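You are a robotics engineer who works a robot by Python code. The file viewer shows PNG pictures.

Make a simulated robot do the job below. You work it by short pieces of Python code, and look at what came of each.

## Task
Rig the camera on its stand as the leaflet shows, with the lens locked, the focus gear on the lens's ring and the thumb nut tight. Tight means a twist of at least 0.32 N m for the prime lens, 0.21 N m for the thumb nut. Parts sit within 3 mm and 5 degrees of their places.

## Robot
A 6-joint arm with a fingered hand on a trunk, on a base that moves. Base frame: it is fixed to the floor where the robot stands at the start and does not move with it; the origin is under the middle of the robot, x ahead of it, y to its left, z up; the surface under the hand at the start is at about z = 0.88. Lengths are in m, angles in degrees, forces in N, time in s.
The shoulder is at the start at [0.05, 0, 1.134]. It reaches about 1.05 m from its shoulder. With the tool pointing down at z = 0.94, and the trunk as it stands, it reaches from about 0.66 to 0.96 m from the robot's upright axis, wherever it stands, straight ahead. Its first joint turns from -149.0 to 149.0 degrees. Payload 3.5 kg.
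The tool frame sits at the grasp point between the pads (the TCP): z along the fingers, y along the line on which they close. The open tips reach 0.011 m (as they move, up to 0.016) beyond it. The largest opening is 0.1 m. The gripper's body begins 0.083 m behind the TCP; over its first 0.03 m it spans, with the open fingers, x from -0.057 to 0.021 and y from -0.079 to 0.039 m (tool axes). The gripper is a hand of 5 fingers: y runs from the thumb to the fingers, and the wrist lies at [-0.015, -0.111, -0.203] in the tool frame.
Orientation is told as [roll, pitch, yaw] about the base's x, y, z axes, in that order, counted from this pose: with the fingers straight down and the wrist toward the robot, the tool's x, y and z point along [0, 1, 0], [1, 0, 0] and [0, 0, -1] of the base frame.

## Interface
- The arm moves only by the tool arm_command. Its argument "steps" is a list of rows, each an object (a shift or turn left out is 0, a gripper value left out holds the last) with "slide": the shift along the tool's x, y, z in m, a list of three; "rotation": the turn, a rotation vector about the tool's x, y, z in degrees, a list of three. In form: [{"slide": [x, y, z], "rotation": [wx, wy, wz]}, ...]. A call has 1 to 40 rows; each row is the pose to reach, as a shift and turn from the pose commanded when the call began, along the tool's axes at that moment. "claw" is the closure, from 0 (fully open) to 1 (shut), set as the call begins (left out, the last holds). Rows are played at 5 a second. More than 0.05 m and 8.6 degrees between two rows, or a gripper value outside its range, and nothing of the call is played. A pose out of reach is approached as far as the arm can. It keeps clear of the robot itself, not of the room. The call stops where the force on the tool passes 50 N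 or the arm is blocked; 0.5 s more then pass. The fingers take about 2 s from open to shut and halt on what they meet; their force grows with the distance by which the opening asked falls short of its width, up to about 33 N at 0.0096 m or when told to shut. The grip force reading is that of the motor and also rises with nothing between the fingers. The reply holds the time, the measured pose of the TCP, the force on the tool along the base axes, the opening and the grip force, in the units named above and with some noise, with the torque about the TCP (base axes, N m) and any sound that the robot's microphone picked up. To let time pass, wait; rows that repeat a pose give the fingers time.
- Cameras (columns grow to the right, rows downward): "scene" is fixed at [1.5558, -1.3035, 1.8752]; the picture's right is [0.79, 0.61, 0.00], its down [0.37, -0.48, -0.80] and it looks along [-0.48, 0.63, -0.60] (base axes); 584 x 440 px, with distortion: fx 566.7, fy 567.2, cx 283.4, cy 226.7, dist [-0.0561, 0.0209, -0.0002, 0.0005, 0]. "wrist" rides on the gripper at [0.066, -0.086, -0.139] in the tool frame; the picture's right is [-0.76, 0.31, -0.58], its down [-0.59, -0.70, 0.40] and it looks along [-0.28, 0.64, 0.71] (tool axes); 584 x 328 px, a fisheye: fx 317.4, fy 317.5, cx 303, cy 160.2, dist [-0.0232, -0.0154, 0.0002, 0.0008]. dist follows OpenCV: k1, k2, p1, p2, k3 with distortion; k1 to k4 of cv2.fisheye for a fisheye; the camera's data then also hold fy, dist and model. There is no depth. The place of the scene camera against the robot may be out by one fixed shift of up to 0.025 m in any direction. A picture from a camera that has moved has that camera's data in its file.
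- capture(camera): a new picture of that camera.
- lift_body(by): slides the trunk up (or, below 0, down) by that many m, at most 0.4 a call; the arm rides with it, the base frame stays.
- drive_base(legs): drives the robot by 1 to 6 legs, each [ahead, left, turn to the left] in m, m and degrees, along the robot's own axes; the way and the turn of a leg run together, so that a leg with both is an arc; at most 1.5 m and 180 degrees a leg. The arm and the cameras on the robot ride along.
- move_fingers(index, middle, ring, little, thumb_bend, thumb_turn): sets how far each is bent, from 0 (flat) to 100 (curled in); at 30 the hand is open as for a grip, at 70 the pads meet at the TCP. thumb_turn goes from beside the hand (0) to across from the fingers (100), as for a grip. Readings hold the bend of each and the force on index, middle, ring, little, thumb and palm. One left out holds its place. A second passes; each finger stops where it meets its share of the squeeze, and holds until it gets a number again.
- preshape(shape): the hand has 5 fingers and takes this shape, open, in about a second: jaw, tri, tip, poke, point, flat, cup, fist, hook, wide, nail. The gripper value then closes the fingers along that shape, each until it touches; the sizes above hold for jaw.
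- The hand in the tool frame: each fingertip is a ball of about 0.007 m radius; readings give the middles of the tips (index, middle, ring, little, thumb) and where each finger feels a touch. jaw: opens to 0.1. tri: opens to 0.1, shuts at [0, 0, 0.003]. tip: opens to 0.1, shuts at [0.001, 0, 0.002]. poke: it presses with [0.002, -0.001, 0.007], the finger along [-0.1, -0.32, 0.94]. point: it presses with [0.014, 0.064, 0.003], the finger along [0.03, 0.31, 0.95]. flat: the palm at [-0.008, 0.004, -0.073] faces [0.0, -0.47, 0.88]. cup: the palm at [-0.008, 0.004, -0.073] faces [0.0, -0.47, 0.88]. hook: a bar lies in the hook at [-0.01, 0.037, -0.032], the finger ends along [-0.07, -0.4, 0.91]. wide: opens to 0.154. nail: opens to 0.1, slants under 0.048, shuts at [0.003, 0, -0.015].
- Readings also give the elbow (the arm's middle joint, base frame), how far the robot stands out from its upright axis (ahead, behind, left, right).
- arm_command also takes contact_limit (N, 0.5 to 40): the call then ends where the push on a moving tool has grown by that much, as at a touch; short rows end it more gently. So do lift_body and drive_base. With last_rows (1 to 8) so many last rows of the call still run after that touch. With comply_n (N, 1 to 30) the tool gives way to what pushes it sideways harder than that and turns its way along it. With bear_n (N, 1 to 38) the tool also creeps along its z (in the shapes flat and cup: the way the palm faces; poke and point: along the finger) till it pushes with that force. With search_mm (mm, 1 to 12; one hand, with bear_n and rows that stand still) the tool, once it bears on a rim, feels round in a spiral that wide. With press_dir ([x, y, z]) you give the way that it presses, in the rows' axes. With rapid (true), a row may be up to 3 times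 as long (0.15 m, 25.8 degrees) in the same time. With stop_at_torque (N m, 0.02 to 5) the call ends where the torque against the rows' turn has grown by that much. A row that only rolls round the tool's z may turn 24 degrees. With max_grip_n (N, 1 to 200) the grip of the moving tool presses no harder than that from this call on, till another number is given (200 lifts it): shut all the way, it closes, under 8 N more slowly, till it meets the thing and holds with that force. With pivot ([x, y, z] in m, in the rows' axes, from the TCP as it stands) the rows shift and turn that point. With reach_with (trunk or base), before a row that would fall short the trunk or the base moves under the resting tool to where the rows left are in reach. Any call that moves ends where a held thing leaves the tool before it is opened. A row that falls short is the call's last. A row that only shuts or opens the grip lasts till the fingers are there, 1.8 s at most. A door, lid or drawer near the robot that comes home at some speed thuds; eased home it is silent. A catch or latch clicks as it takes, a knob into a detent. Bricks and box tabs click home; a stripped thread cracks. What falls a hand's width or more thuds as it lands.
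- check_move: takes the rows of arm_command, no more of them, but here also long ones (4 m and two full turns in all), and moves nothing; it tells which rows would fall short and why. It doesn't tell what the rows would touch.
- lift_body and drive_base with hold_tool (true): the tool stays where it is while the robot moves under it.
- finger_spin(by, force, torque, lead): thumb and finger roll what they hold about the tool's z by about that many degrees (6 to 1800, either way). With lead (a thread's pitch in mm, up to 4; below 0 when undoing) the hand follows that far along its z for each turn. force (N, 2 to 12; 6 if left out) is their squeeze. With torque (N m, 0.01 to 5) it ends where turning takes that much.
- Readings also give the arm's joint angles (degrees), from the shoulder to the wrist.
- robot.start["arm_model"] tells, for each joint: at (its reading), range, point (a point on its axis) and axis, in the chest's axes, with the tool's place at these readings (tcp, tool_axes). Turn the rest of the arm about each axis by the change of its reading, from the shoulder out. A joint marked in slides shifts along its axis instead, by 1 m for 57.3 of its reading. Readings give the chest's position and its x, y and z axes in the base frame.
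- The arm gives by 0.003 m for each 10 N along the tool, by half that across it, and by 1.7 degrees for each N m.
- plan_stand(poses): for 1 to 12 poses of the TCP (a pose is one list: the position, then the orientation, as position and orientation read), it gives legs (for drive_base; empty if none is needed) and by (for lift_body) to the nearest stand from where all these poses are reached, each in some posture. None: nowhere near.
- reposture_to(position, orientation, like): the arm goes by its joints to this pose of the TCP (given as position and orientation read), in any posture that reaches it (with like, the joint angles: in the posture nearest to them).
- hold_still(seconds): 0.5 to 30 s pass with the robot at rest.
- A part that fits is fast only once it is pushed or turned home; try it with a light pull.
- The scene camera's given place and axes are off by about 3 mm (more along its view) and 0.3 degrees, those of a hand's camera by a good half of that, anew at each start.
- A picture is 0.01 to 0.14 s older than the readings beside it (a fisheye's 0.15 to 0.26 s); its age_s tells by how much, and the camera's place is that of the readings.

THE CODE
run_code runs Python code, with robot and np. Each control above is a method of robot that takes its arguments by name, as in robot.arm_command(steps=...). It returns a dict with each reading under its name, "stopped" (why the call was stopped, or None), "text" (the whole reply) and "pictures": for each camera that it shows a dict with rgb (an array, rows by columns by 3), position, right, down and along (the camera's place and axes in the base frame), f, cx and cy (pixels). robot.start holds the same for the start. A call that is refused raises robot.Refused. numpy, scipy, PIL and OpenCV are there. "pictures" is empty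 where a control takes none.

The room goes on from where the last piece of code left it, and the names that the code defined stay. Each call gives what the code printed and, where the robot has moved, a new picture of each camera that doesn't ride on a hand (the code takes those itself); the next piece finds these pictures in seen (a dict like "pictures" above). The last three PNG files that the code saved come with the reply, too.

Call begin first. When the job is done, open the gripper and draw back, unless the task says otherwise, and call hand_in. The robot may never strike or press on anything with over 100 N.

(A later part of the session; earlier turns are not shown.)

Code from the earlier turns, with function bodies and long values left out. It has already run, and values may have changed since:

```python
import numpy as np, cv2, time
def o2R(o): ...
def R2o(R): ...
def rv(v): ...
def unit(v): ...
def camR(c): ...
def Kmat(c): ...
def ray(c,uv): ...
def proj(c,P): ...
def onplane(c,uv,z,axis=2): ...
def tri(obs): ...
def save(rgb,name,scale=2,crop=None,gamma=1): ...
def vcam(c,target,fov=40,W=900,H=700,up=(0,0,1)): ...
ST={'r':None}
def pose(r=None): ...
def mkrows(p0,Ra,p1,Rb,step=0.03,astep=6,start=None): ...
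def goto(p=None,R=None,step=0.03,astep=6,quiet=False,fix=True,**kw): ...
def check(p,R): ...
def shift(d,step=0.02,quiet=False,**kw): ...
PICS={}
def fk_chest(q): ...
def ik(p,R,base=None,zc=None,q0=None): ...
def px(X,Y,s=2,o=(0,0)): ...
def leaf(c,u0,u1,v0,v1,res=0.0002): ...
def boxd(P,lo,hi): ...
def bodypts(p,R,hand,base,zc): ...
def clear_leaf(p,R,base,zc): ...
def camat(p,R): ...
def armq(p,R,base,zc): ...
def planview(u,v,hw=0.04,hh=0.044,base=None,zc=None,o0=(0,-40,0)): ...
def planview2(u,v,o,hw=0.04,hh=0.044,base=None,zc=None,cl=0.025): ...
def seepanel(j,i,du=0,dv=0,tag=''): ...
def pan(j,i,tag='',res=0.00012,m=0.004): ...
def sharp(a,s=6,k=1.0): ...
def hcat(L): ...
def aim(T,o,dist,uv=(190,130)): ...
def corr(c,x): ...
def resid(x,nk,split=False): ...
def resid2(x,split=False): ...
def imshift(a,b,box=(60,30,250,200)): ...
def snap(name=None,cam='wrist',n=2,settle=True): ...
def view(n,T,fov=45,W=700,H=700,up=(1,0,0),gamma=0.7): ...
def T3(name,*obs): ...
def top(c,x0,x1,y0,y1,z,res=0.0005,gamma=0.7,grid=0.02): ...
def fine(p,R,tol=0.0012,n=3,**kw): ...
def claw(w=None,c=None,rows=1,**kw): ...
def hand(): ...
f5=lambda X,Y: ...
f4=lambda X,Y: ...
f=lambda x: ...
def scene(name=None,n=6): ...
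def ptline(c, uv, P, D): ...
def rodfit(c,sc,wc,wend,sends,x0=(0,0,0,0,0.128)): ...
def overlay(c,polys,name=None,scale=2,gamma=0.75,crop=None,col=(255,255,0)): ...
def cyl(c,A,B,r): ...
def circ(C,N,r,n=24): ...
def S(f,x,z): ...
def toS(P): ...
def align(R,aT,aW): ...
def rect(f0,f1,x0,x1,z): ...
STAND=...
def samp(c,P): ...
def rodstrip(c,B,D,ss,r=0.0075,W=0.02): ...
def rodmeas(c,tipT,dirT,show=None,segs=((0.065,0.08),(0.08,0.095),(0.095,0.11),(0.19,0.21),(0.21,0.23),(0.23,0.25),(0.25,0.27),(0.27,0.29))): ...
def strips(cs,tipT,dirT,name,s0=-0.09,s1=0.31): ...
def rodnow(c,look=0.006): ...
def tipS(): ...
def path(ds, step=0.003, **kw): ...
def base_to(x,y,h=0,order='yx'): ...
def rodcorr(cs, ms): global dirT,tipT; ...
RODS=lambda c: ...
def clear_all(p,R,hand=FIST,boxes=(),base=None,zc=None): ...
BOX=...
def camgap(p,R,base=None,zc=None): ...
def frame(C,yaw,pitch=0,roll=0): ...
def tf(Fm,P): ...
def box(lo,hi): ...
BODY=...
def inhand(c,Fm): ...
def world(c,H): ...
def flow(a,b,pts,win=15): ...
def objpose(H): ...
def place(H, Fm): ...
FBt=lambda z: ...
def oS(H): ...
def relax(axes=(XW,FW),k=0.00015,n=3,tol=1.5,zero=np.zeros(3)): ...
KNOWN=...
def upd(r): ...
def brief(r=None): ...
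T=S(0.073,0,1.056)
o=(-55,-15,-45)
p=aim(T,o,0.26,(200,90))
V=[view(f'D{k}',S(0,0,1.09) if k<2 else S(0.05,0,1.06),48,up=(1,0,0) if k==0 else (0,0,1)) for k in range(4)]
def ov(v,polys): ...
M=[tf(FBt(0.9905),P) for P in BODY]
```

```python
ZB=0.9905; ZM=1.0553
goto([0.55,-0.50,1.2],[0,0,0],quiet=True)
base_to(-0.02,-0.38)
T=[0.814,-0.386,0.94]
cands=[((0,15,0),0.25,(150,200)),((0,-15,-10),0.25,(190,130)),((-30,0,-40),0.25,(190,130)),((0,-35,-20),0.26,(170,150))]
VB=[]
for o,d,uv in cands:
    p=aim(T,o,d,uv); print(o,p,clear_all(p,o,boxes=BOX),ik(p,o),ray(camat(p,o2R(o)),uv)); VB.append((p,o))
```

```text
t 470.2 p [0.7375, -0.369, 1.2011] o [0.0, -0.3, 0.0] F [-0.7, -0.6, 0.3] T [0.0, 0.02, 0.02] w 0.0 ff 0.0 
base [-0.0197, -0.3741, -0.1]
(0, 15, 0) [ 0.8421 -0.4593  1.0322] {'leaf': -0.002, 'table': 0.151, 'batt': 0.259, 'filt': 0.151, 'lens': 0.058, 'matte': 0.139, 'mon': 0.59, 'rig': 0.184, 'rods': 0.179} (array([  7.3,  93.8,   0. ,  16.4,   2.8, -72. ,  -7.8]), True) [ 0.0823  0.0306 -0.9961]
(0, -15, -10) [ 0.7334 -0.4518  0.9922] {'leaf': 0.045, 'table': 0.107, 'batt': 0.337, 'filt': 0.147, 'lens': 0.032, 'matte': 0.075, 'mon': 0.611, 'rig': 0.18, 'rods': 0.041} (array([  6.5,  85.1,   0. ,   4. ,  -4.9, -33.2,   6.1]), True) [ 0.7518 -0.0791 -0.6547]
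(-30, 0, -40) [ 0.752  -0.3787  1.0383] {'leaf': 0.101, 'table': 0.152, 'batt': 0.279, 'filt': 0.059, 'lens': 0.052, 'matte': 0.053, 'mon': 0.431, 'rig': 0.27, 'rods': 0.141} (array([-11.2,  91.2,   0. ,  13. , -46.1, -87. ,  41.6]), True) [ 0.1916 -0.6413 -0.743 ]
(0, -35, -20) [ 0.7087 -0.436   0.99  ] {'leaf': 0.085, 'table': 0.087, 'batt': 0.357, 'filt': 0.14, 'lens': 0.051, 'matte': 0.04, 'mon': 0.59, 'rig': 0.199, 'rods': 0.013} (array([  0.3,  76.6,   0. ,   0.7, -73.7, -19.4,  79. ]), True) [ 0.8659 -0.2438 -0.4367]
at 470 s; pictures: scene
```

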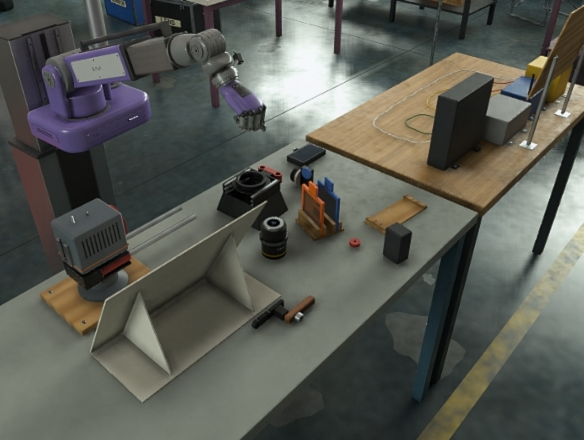

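```python
for k,(p,o) in enumerate([([0.752,-0.379,1.045],(-30,0,-40)),([0.80,-0.42,1.05],(0,10,0)),([0.73,-0.43,1.0],(0,-15,-10)),([0.715,-0.42,1.0],(-5,-28,-25))]):
    print(clear_all(p,o,boxes=BOX))
    r=goto(p,o,quiet=True,**({'contact_limit':5} if k>=2 else {}))
    if r['stopped']: brief(); break
    snap(f'E{k}',n=3)
V=[view(f'E{k}',[0.814,-0.386,0.935],34,up=(0,0,1)) for k in range(4)]
save(hcat([v['rgb'] for v in V[:2]]),'w1.png',1,gamma=0.8);save(hcat([v['rgb'] for v in V[2:4]]),'w2.png',1,gamma=0.8)
```

```text
{'leaf': 0.103, 'table': 0.159, 'batt': 0.282, 'filt': 0.059, 'lens': 0.059, 'matte': 0.06, 'mon': 0.431, 'rig': 0.27, 'rods': 0.146}
{'leaf': 0.022, 'table': 0.172, 'batt': 0.268, 'filt': 0.114, 'lens': 0.072, 'matte': 0.106, 'mon': 0.565, 'rig': 0.215, 'rods': 0.148}
{'leaf': 0.053, 'table': 0.115, 'batt': 0.329, 'filt': 0.128, 'lens': 0.039, 'matte': 0.055, 'mon': 0.593, 'rig': 0.2, 'rods': 0.04}
{'leaf': 0.09, 'table': 0.101, 'batt': 0.341, 'filt': 0.12, 'lens': 0.048, 'matte': 0.033, 'mon': 0.546, 'rig': 0.215, 'rods': 0.026}
at 482 s; pictures: scene, w1.png, w2.png
```

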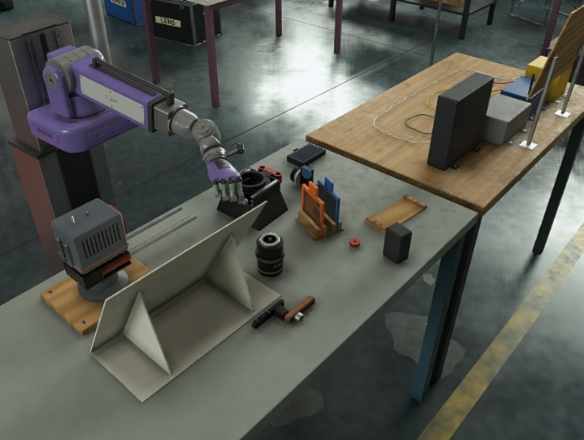

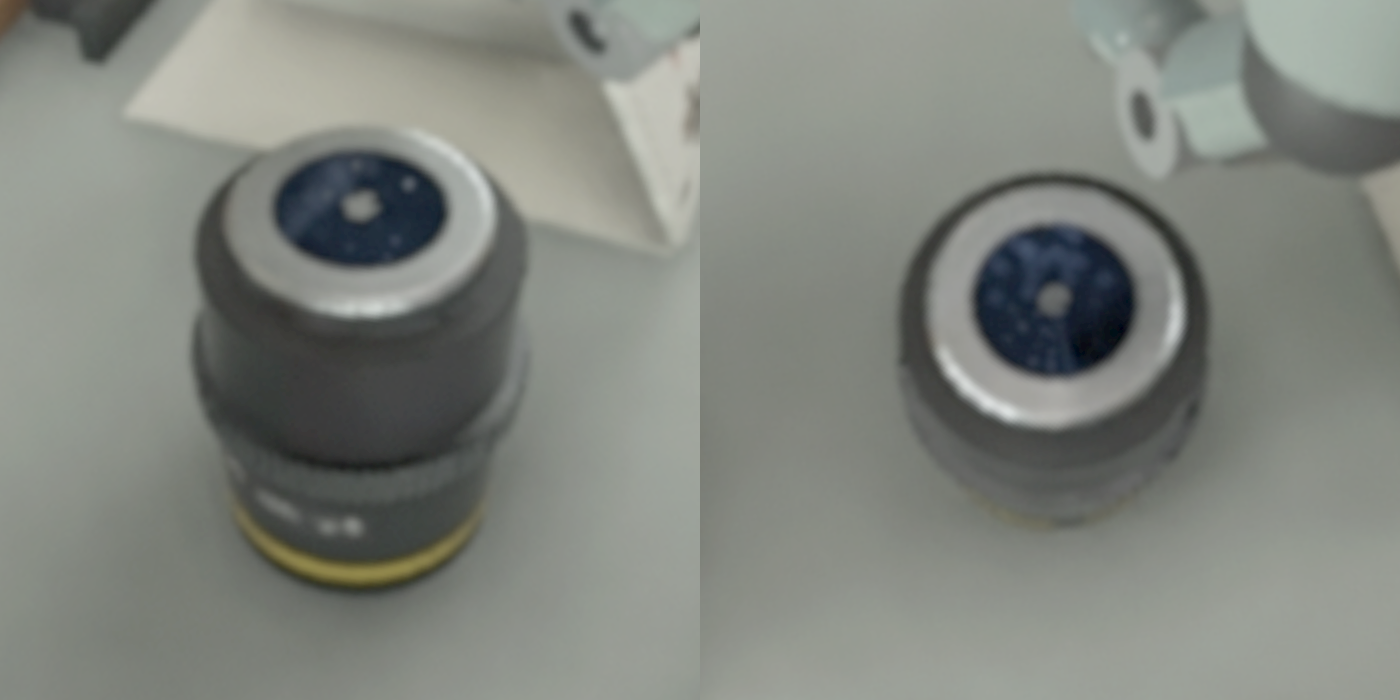

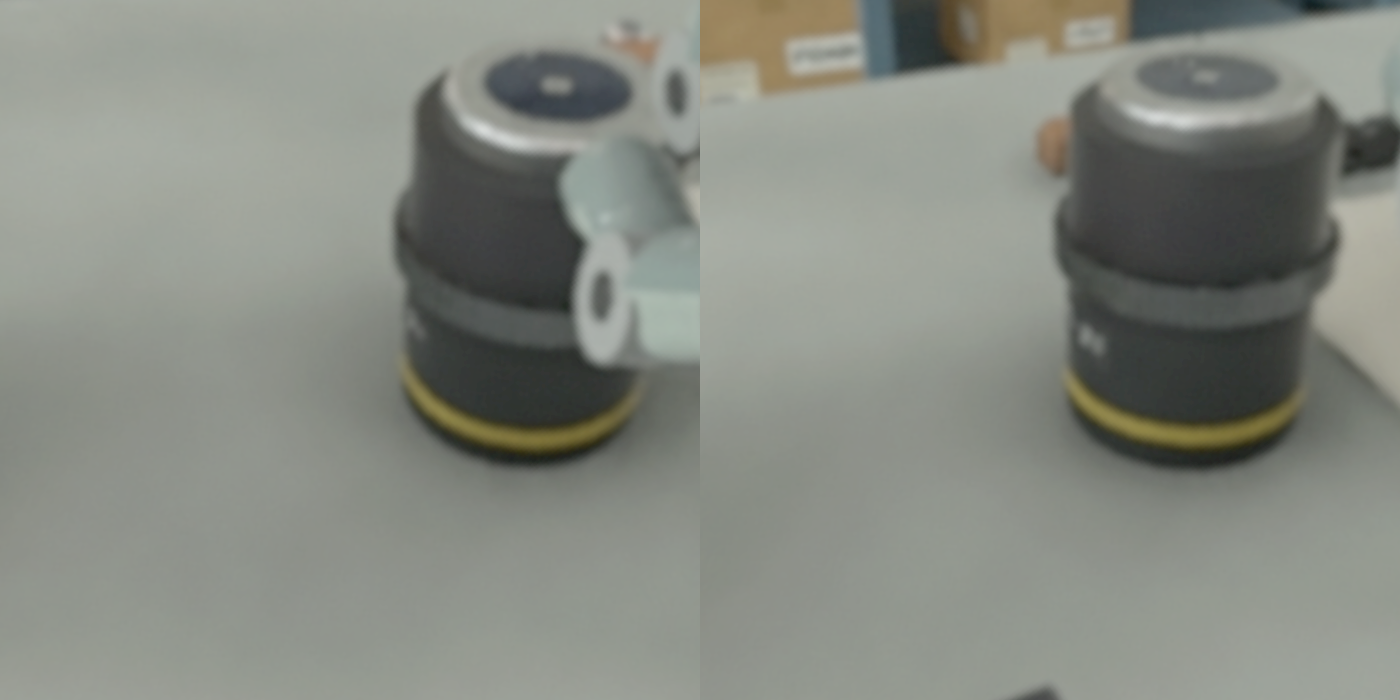

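```python
brief()
V0,V1,V2,V3=V
T3('old top',(V0,(361,208)),(V1,(354,300)))
sc=scene('Es')
T3('new top',(V2,(558,86)),(V3,(508,76)))
for k in range(4): print(PICS[f'E{k}']['tcp'][0],R2o(PICS[f'E{k}']['tcp'][1]))
save(np.vstack([hcat([PICS['E0']['rgb'],PICS['E1']['rgb']]),hcat([PICS['E2']['rgb'],PICS['E3']['rgb']])]),'w1.png',1.25,gamma=0.8)
save(hcat([PICS['B12s']['rgb'][130:340,180:430],sc['rgb'][130:340,180:430]]),'w2.png',3,gamma=0.8)
```

```text
t 482.4 p [0.7149, -0.4198, 1.0014] o [-5.2, -27.9, -25.3] F [0.18, -0.13, 0.04] T [-0.04, -0.02, 0.02] w 0.0 ff 0.0 
old top [ 0.8112 -0.3857  0.9789] [[1.8, 0.9], [-0.6, -1.9]]
new top [ 0.8409 -0.4411  0.9813] [[1.1, 1.8], [-1.3, -1.6]]
[ 0.7539 -0.3796  1.0454] [-30.2313   0.0436 -39.7083]
[ 0.7985 -0.4204  1.0501] [ 0.0759  9.6798 -0.3833]
[ 0.7294 -0.428   0.9997] [  0.1477 -14.9793  -9.713 ]
[ 0.7146 -0.4205  1.0009] [ -5.221  -27.8983 -25.2934]
at 482 s; pictures: w1.png, w2.png
```

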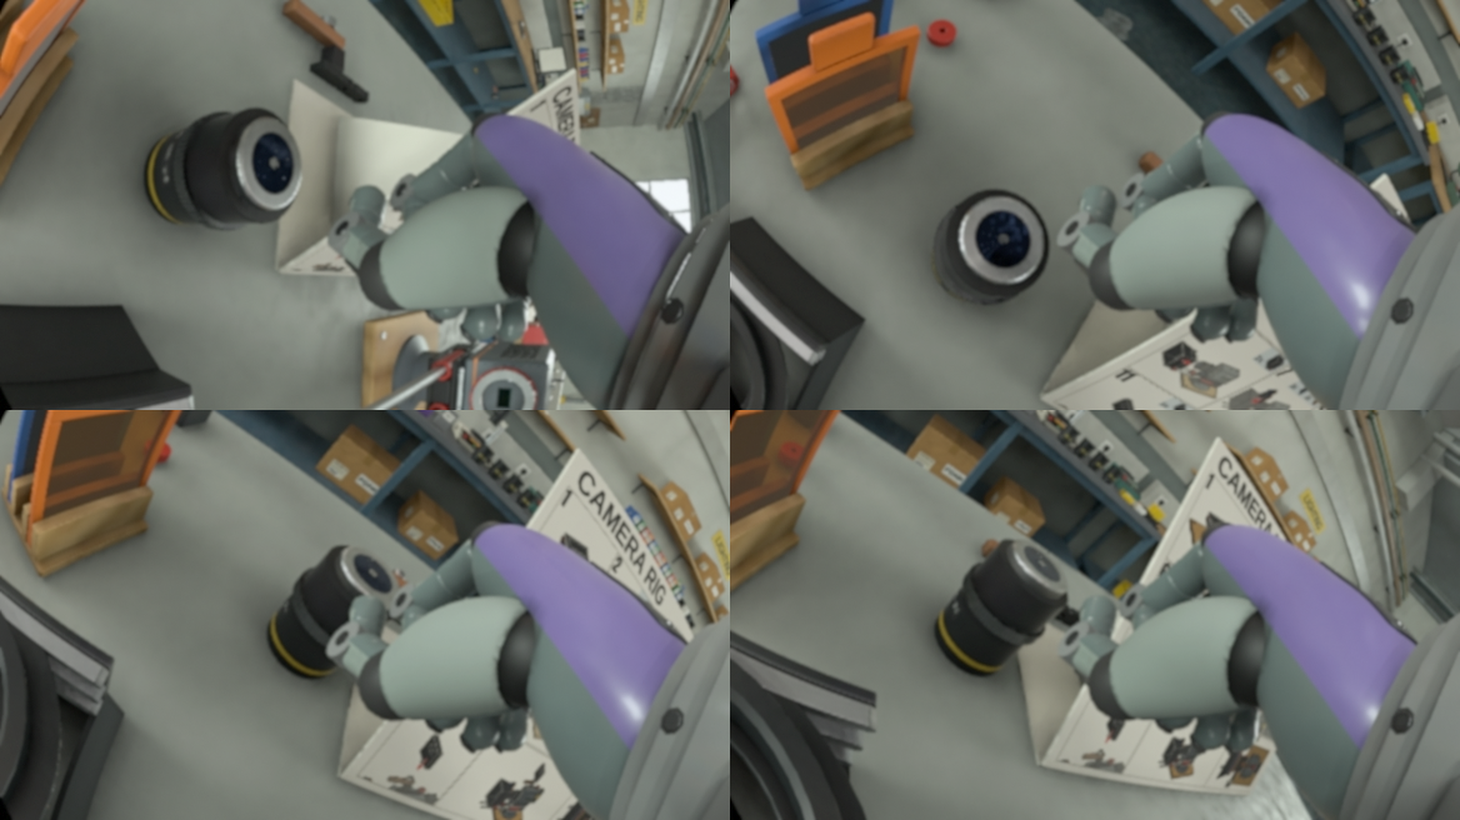

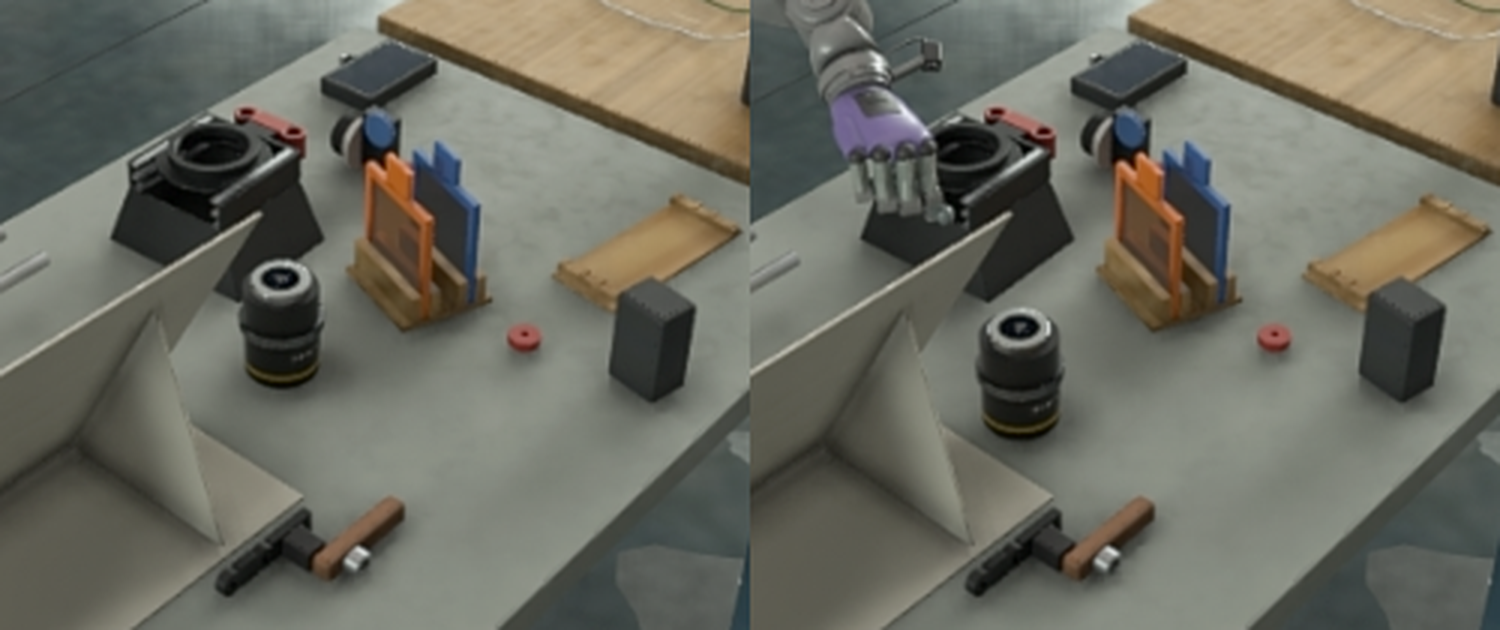

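```python
def lensmodel(c,Fm):
    C,R=Fm; a=R[:,2]; out=[]
    for z0,z1,r in LSEG: out+=cyl(c,C+a*z0,C+a*z1,r)
    return out
LSEG=[(0,0.088,0.0325),(0.041,0.049,0.036),(0.088,0.0985,0.024)]
goto([0.76,-0.37,1.05],(-30,0,-20),quiet=True)
upd(robot.preshape(shape='tri')); brief(); hand()
snap('E4',n=3)
V=[view(f'E{k}',[0.841,-0.441,0.935],30,up=(0,0,1),gamma=0.6) for k in (2,3,4)]
sc=scene('Es'); FL=frame([0.841,-0.441,0.88],0)
save(hcat([ov(v,lensmodel(v,FL)) for v in V[1:]]),'w1.png',1)
v=view(sc,[0.841,-0.441,0.935],7,up=(0,0,1),gamma=0.6); save(hcat([ov(v,lensmodel(v,FL)),ov(V[0],lensmodel(V[0],FL))]),'w2.png',1)
save(PICS['E4']['rgb'],'w3.png',2,gamma=0.75)
```

```text
t 485.7 p [0.7608, -0.3715, 1.0497] o [-29.6, 0.1, -19.7] F [0.1, -1.3, 0.0] T [-0.02, 0.01, -0.01] w 0.0967 ff 0.1 
bend [32.0, 34.0, 96.0, 97.0, 31.0, 99.0] ff [0.1, 0.0, 0.0, 0.0, 0.1, 0.0] tips [[0.0095, 0.0529, 0.001], [-0.0091, 0.0513, 0.0052], [-0.0225, -0.0188, -0.0449], [-0.0337, -0.0166, -0.051], [0.0014, -0.0558, 0.0027]] {}
at 486 s; pictures: scene, w1.png, w2.png, w3.png
```

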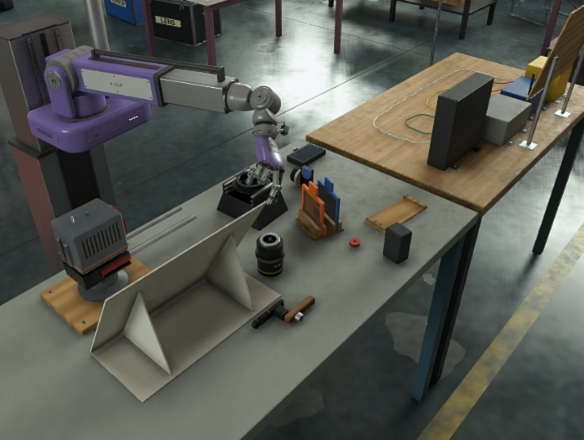

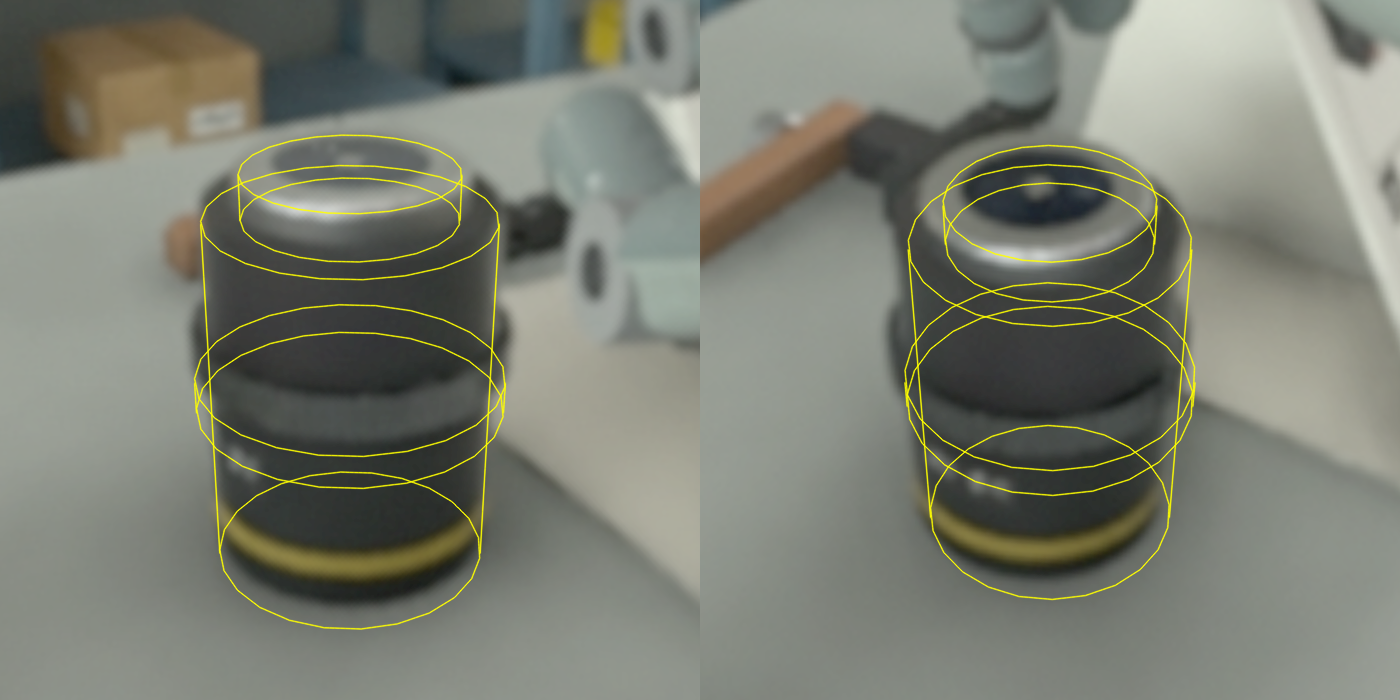

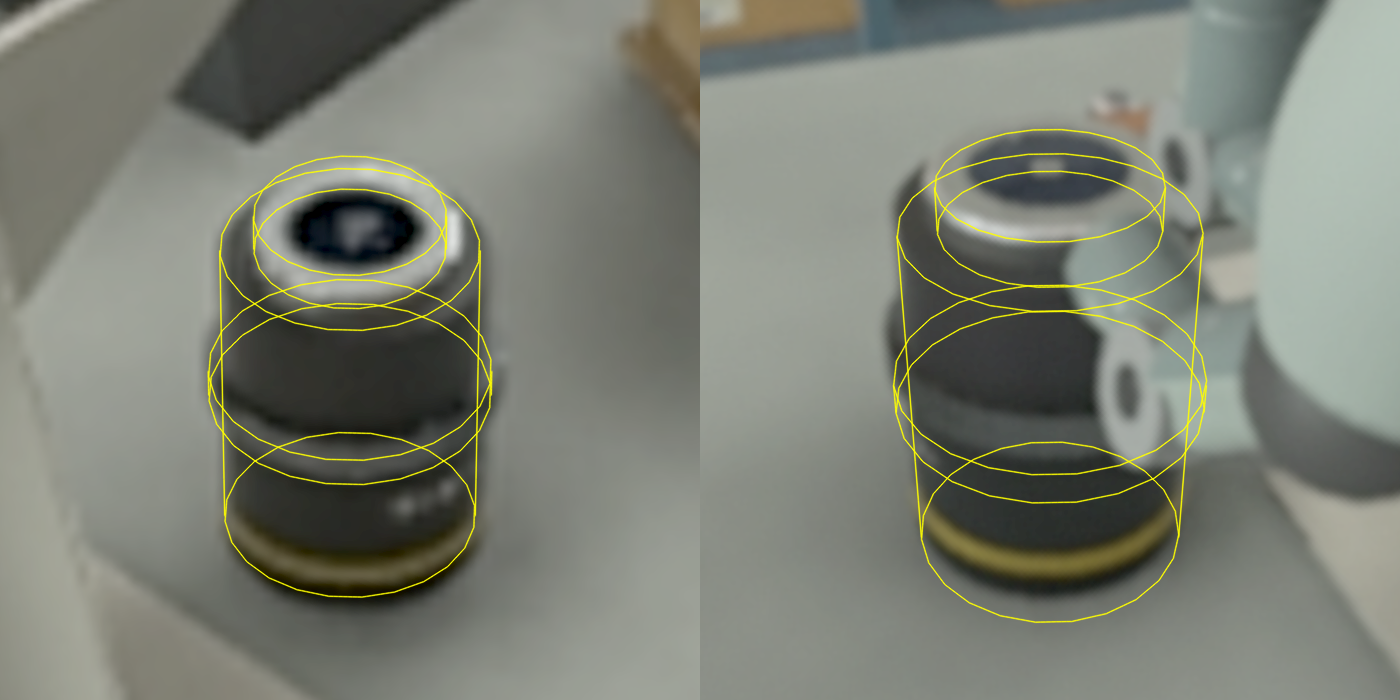

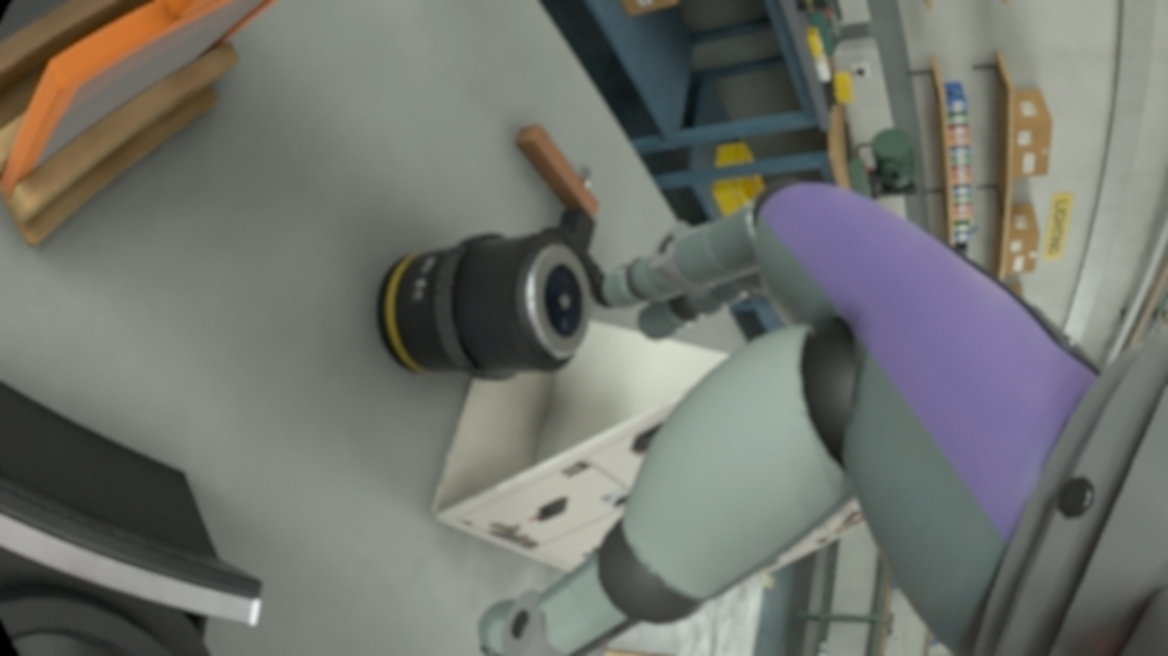

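```python
lt=T3('top',(V[0],(347,168)),(V[1],(349,160)),(V[2],(340,186)),(v,(356,229)))
LSEG=[(0,0.0905,0.0335),(0.046,0.056,0.0365),(0.0905,0.0985,0.0265)]
FL=frame([lt[0],lt[1],0.88],0)
save(hcat([ov(x,lensmodel(x,FL)) for x in V[1:]]),'w1.png',1)
save(hcat([ov(v,lensmodel(v,FL)),ov(V[0],lensmodel(V[0],FL))]),'w2.png',1)
```

```text
top [ 0.8457 -0.4438  0.9787] [[5.6, -0.3], [-1.1, 1.2], [-2.6, 1.4], [0.9, -2.3]]
at 486 s; pictures: w1.png, w2.png
```

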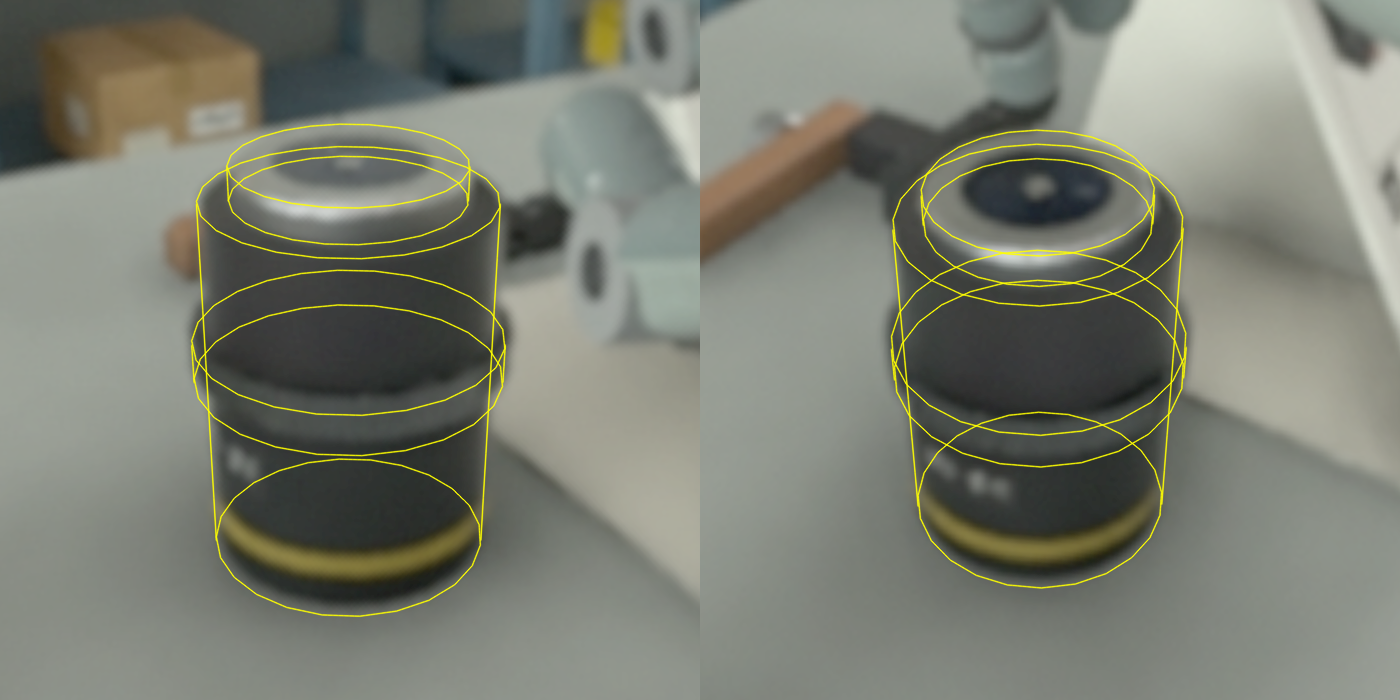

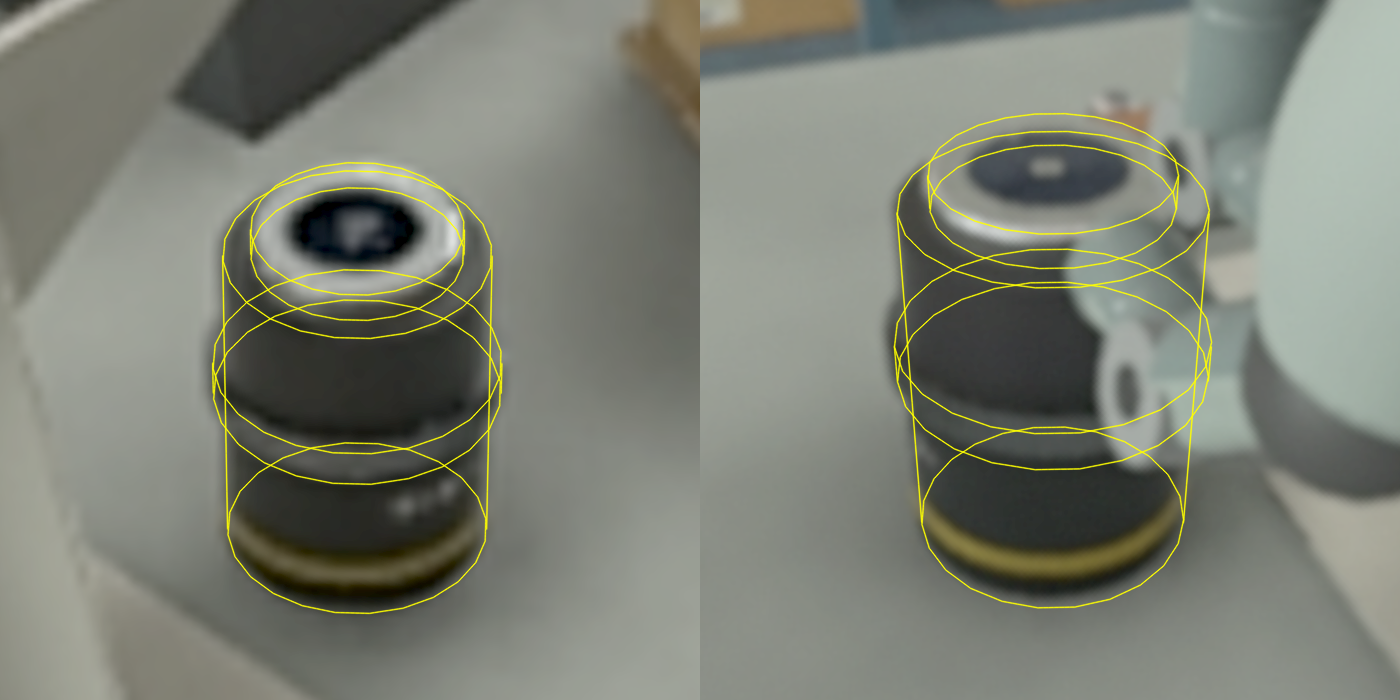

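```python
LSEG=[(0,0.089,0.034),(0.050,0.060,0.037),(0.089,0.0985,0.027)]
upd(robot.preshape(shape='jaw'))
RL=o2R([-40,0,0]); pL=np.array([0.8457,-0.4438,0.919])+np.array([0,-0.002,0])
JAW=[(np.array(p),0.008) for p in ([0.006,0.056,0],[-0.011,0.057,0.004],[-0.028,0.058,0],[-0.043,0.054,-0.021],[0,-0.058,0.003],[0.01,0.055,-0.04],[-0.045,0.05,-0.045],[0,-0.06,-0.03],[0.016,0.03,-0.075],[-0.05,0.03,-0.075],[0.01,-0.06,-0.08],[-0.05,-0.04,-0.1])]
BOX['matte']=([0.57,-0.33,0.8],[0.705,-0.18,0.975]); BOX['filt']=([0.775,-0.27,0.8],[0.91,-0.15,1.03]); del BOX['lens']
for d in (0.09,0.045,0):
    p=pL-RL[:,2]*d; print(p,clear_all(p,RL,JAW,BOX),ik(p,RL),camgap(p,RL))
goto(pL-RL[:,2]*0.10+[0,0,0.02],RL)
c=snap('E5'); overlay(c,lensmodel(c,FL),'w1.png',2.5,gamma=0.6)
```

```text
[ 0.8457 -0.3879  0.9879] {'leaf': 0.099, 'table': 0.096, 'batt': 0.183, 'filt': -0.008, 'matte': 0.059, 'mon': 0.454, 'rig': 0.306, 'rods': 0.169} (array([ -8.7,  85.7,   0. ,  13.5, -46.3, -55.8,  11.2]), True) 108.5
[ 0.8457 -0.4169  0.9535] {'leaf': 0.069, 'table': 0.062, 'batt': 0.199, 'filt': -0.018, 'matte': 0.034, 'mon': 0.481, 'rig': 0.288, 'rods': 0.151} (array([ -6.4,  83. ,   0. ,  13.5, -46.9, -52.2,  11.8]), True) 110.8
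[ 0.8457 -0.4458  0.919 ] {'leaf': 0.041, 'table': 0.027, 'batt': 0.219, 'filt': 0.004, 'matte': 0.02, 'mon': 0.509, 'rig': 0.269, 'rods': 0.114} (array([ -4. ,  80.2,   0. ,  13.6, -47.6, -48.7,  12.4]), True) 113.1
t 489.1 p [0.8444, -0.3799, 1.0163] o [-40.4, 0.1, -0.2] F [-0.1, 0.1, 0.4] T [0.01, 0.02, -0.03] w 0.0985 ff 0.1
at 490 s; pictures: scene, w1.png
```

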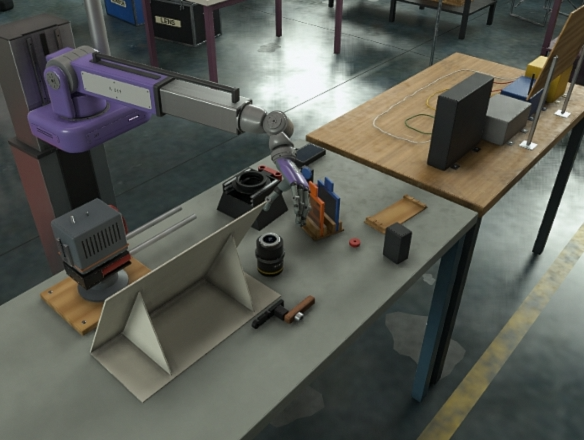

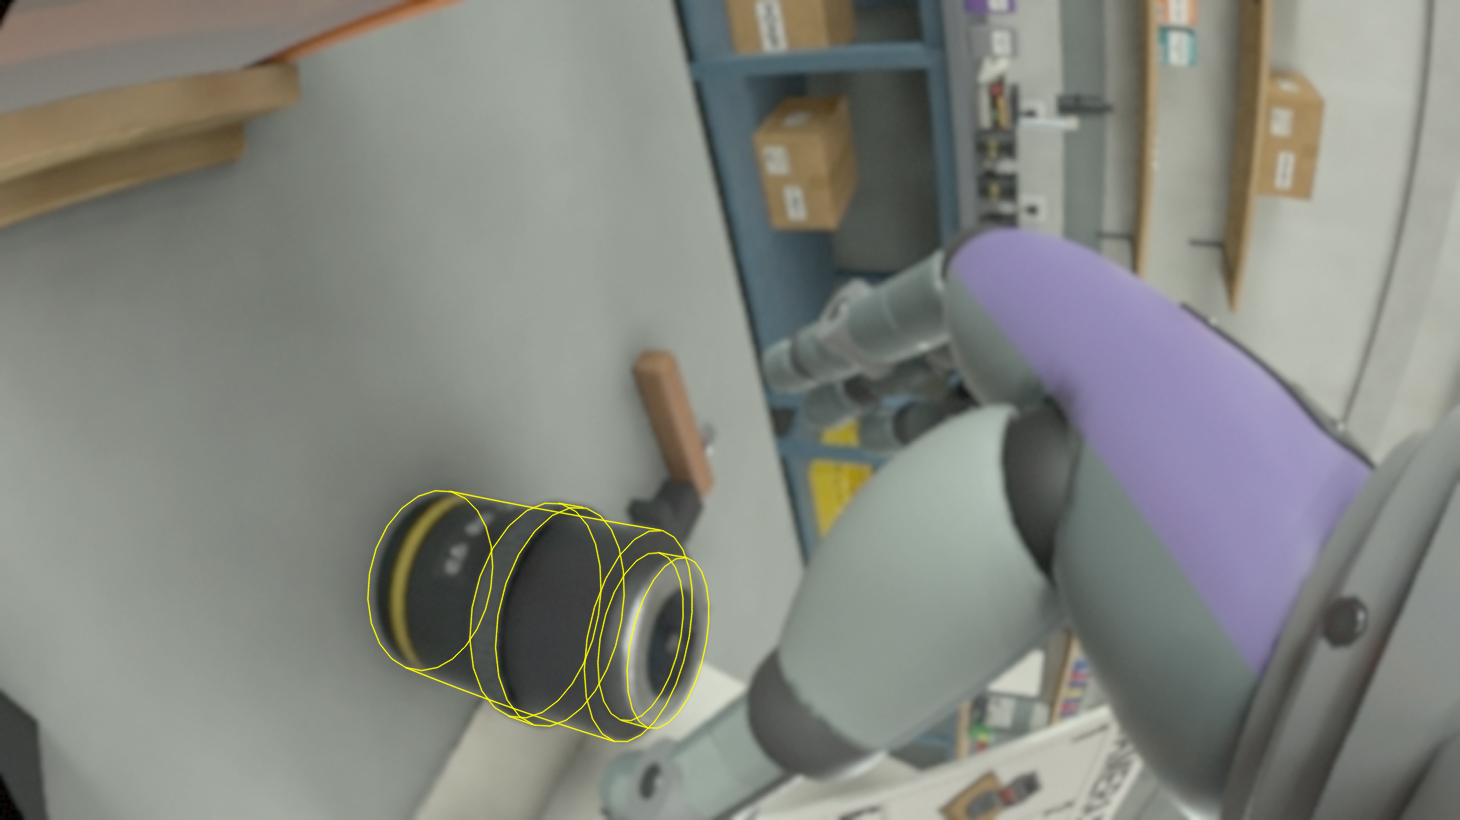

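```python
for z in (1.016,0.98,0.95):
    p=pL*[1,1,0]+[0,0,z]; cl=clear_all(p,RL,JAW,BOX); print(p,cl); assert min(cl.values())>0
goto(pL*[1,1,0]+[0,0,1.016],RL,contact_limit=4)
r=goto(pL+[0,0,0.03],RL,contact_limit=4); assert not r['stopped']
c=snap('E6'); overlay(c,lensmodel(c,FL),'w1.png',2.5,gamma=0.6)
```

```text
[ 0.8457 -0.4458  1.016 ] {'leaf': 0.046, 'table': 0.124, 'batt': 0.228, 'filt': 0.028, 'matte': 0.083, 'mon': 0.509, 'rig': 0.273, 'rods': 0.155}
[ 0.8457 -0.4458  0.98  ] {'leaf': 0.041, 'table': 0.088, 'batt': 0.221, 'filt': 0.006, 'matte': 0.053, 'mon': 0.509, 'rig': 0.271, 'rods': 0.151}
[ 0.8457 -0.4458  0.95  ] {'leaf': 0.04, 'table': 0.058, 'batt': 0.22, 'filt': 0.004, 'matte': 0.032, 'mon': 0.509, 'rig': 0.269, 'rods': 0.133}
t 492.6 p [0.8473, -0.4483, 1.0143] o [-40.1, -0.3, -0.3] F [0.1, 0.4, 0.0] T [0.01, -0.01, 0.0] w 0.0985 ff 0.0 
t 495.7 p [0.8441, -0.4444, 0.9504] o [-40.0, 0.0, 0.0] F [0.5, -0.1, -0.1] T [-0.01, 0.0, -0.03] w 0.0985 ff 0.1
at 496 s; pictures: scene, w1.png
```

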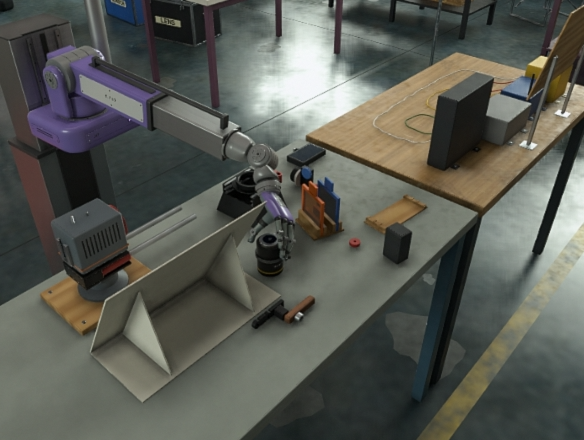

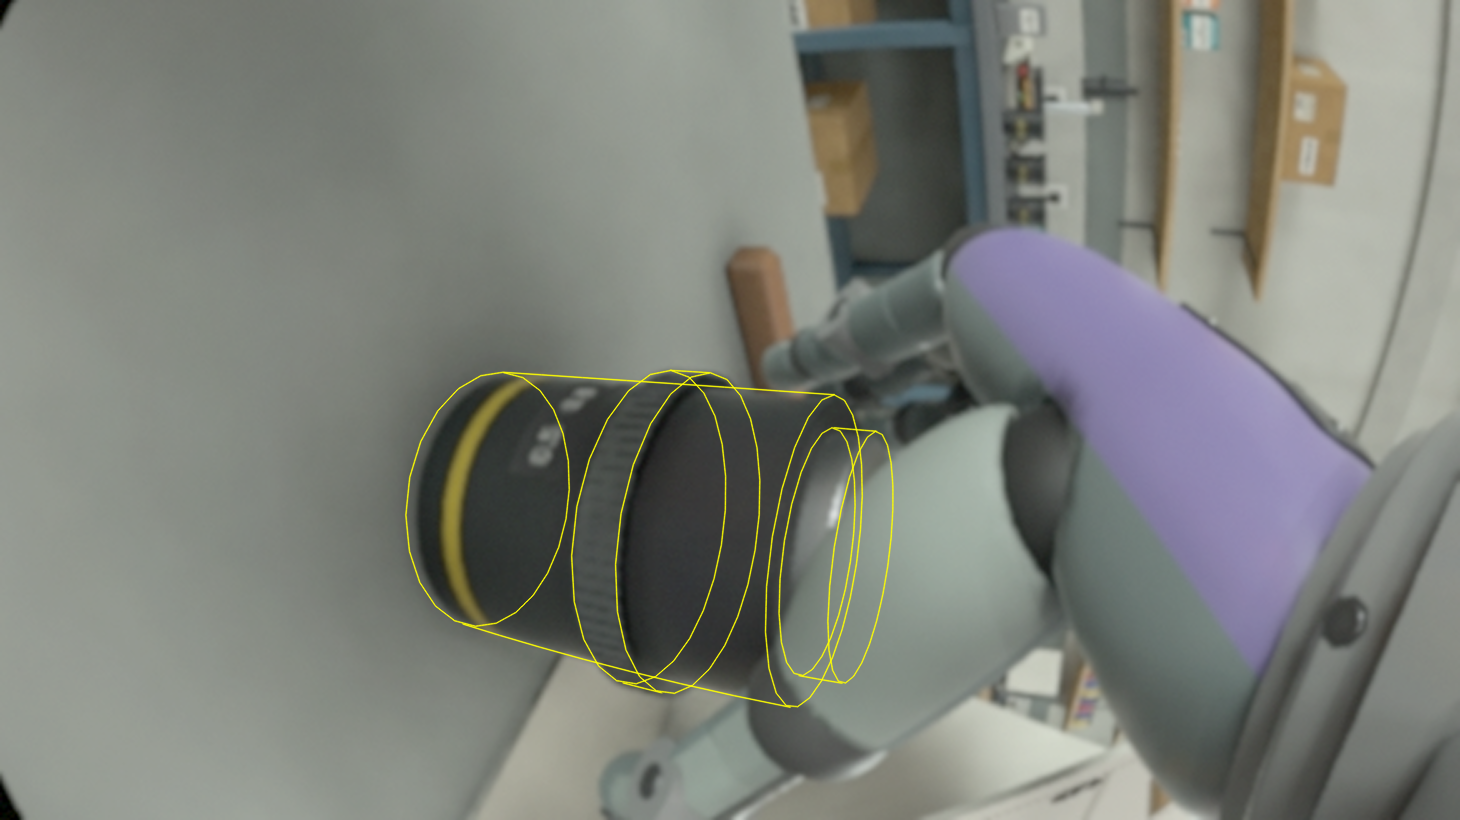

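```python
fine(pL+[0,0,0.001],RL,contact_limit=3)
claw(0.084)
upd(robot.move_fingers(index=70,middle=70,thumb_bend=70,ring=25,little=25)); brief(); hand()
upd(robot.hold_still(seconds=1)); brief(); hand()
c=snap('E7'); overlay(c,lensmodel(c,FL),'w1.png',2.5,gamma=0.6)
```

```text
t 498.5 p [0.8463, -0.4453, 0.9209] o [-40.0, 0.0, 0.1] F [-0.3, 0.2, -0.4] T [0.01, -0.01, -0.02] w 0.0985 ff 0.0 
t 499.6 p [0.8463, -0.4453, 0.9209] o [-40.0, 0.0, 0.2] F [-0.04, 0.01, -0.14] T [0.0, -0.03, 0.02] w 0.0781 ff 0.3 
t 500.8 p [0.844, -0.4428, 0.9208] o [-39.9, 0.7, 0.3] F [-1.67, 1.09, 1.93] T [-0.11, 0.27, -0.11] w 0.0622 ff 22.8 
bend [42.0, 39.0, 24.0, 25.0, 11.0, 100.0] ff [9.6, 12.0, 0.1, 0.0, 24.1, 0.0] tips [[0.0124, 0.0423, 0.0045], [-0.0157, 0.0434, 0.0082], [-0.0281, 0.0653, -0.003], [-0.0448, 0.0571, -0.0225], [-0.0012, -0.0335, 0.0085]] {'touch': [[0.0128, 0.036, 0.0021], [-0.0137, 0.0409, -0.0116], None, None, [-0.0013, -0.0282, 0.0077]]}
t 501.8 p [0.8443, -0.4431, 0.9204] o [-39.9, 0.6, 0.3] F [-2.3, 2.07, 2.12] T [-0.07, 0.29, -0.09] w 0.0626 ff 24.5 
bend [41.0, 38.0, 24.0, 25.0, 10.0, 100.0] ff [10.1, 13.1, 0.0, 0.1, 25.6, 0.0] tips [[0.0131, 0.0427, 0.0027], [-0.0147, 0.0447, 0.0083], [-0.0289, 0.0667, -0.0042], [-0.0448, 0.0571, -0.0225], [-0.0025, -0.0326, 0.0084]] {'touch': [[0.0122, 0.0389, 0.0023], [-0.014, 0.0418, -0.0135], None, None, [-0.0008, -0.0292, -0.0154]]}
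at 502 s; pictures: scene, w1.png
```

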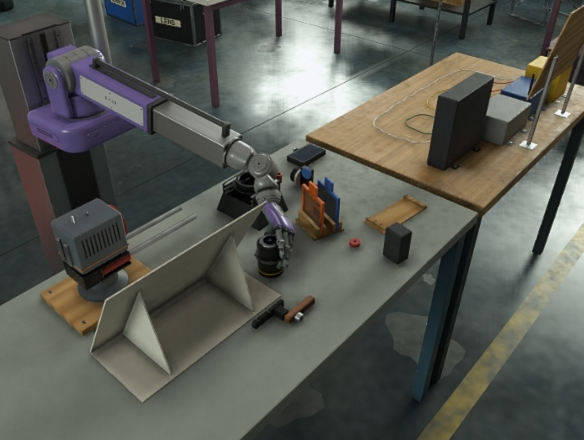

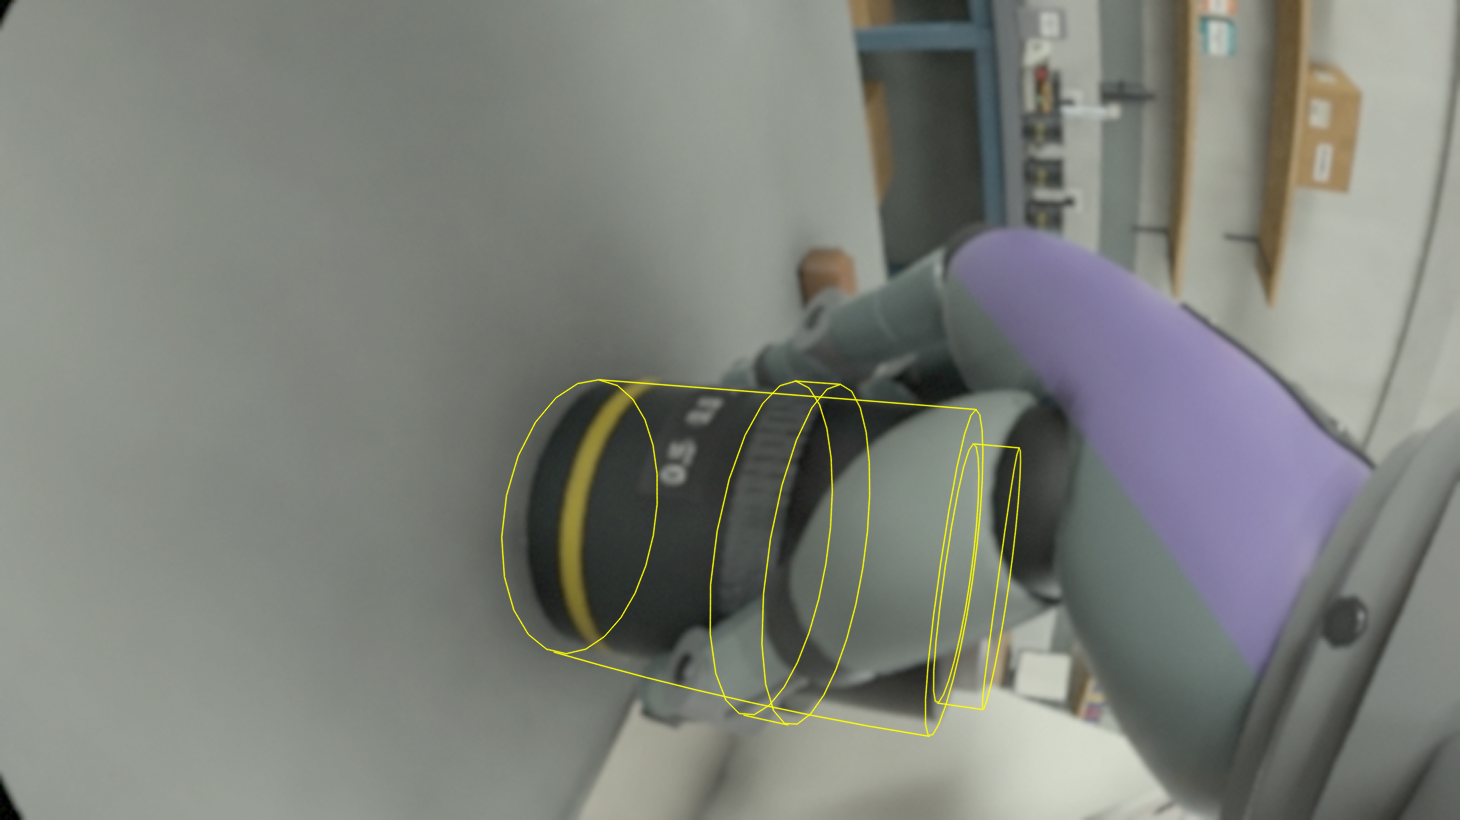

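```python
shift([0,0,0.015],step=0.004); upd(robot.hold_still(seconds=1)); brief(); hand()
shift([0,0,0.11],step=0.012)
p,R=pose(); goto([0.80,-0.40,1.12],R,step=0.015)
c=snap('E8'); hand(); HL=inhand(PICS['E7'],frame([0.8457+0.003,-0.4438,0.88],0))
overlay(c,lensmodel(c,world(c,HL)),'w1.png',2.5,gamma=0.6)
sc=scene(); sc['tcp']=c['tcp']; v=view(sc,world(c,HL)[0]+[0,0,0.05],9,up=(0,0,1),gamma=0.6); save(ov(v,lensmodel(v,world(c,HL))),'w2.png',1)
```

```text
t 503.6 p [0.8449, -0.447, 0.9336] o [-39.8, 0.2, 0.5] F [-1.1, 0.0, -5.1] T [0.0, 0.05, -0.04] w 0.0626 ff 25.0 
t 504.6 p [0.845, -0.4469, 0.9337] o [-39.8, 0.1, 0.5] F [0.01, 0.0, -5.33] T [-0.01, 0.01, 0.01] w 0.0626 ff 24.3 
bend [40.0, 38.0, 24.0, 25.0, 10.0, 99.0] ff [11.4, 13.7, 0.0, 0.0, 24.7, 0.0] tips [[0.014, 0.0445, 0.0023], [-0.0147, 0.0447, 0.0083], [-0.0293, 0.0658, -0.0034], [-0.0448, 0.0571, -0.0225], [0.0015, -0.0323, 0.0092]] {'touch': [[0.0138, 0.0387, 0.0019], [-0.0146, 0.0437, -0.0126], None, None, [0.001, -0.029, -0.0133]]}
t 507.0 p [0.8448, -0.4446, 1.041] o [-39.8, 0.2, 0.5] F [0.0, -0.2, -4.2] T [0.03, 0.05, 0.0] w 0.0626 ff 25.0 
t 508.8 p [0.8011, -0.3996, 1.1205] o [-39.8, 0.1, 0.5] F [0.3, 0.2, -6.4] T [0.04, 0.06, 0.0] w 0.0626 ff 25.0 
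bend [40.0, 37.0, 24.0, 25.0, 10.0, 99.0] ff [11.3, 13.8, 0.1, 0.1, 24.8, 0.1] tips [[0.014, 0.0445, 0.0023], [-0.0147, 0.0447, 0.0083], [-0.0293, 0.0658, -0.0034], [-0.0448, 0.0571, -0.0225], [0.0015, -0.0323, 0.0092]] {'touch': [[0.0122, 0.039, 0.0026], [-0.0141, 0.0426, -0.0117], None, None, [0.0007, -0.0295, -0.0143]]}
at 509 s; pictures: scene, w1.png, w2.png
```

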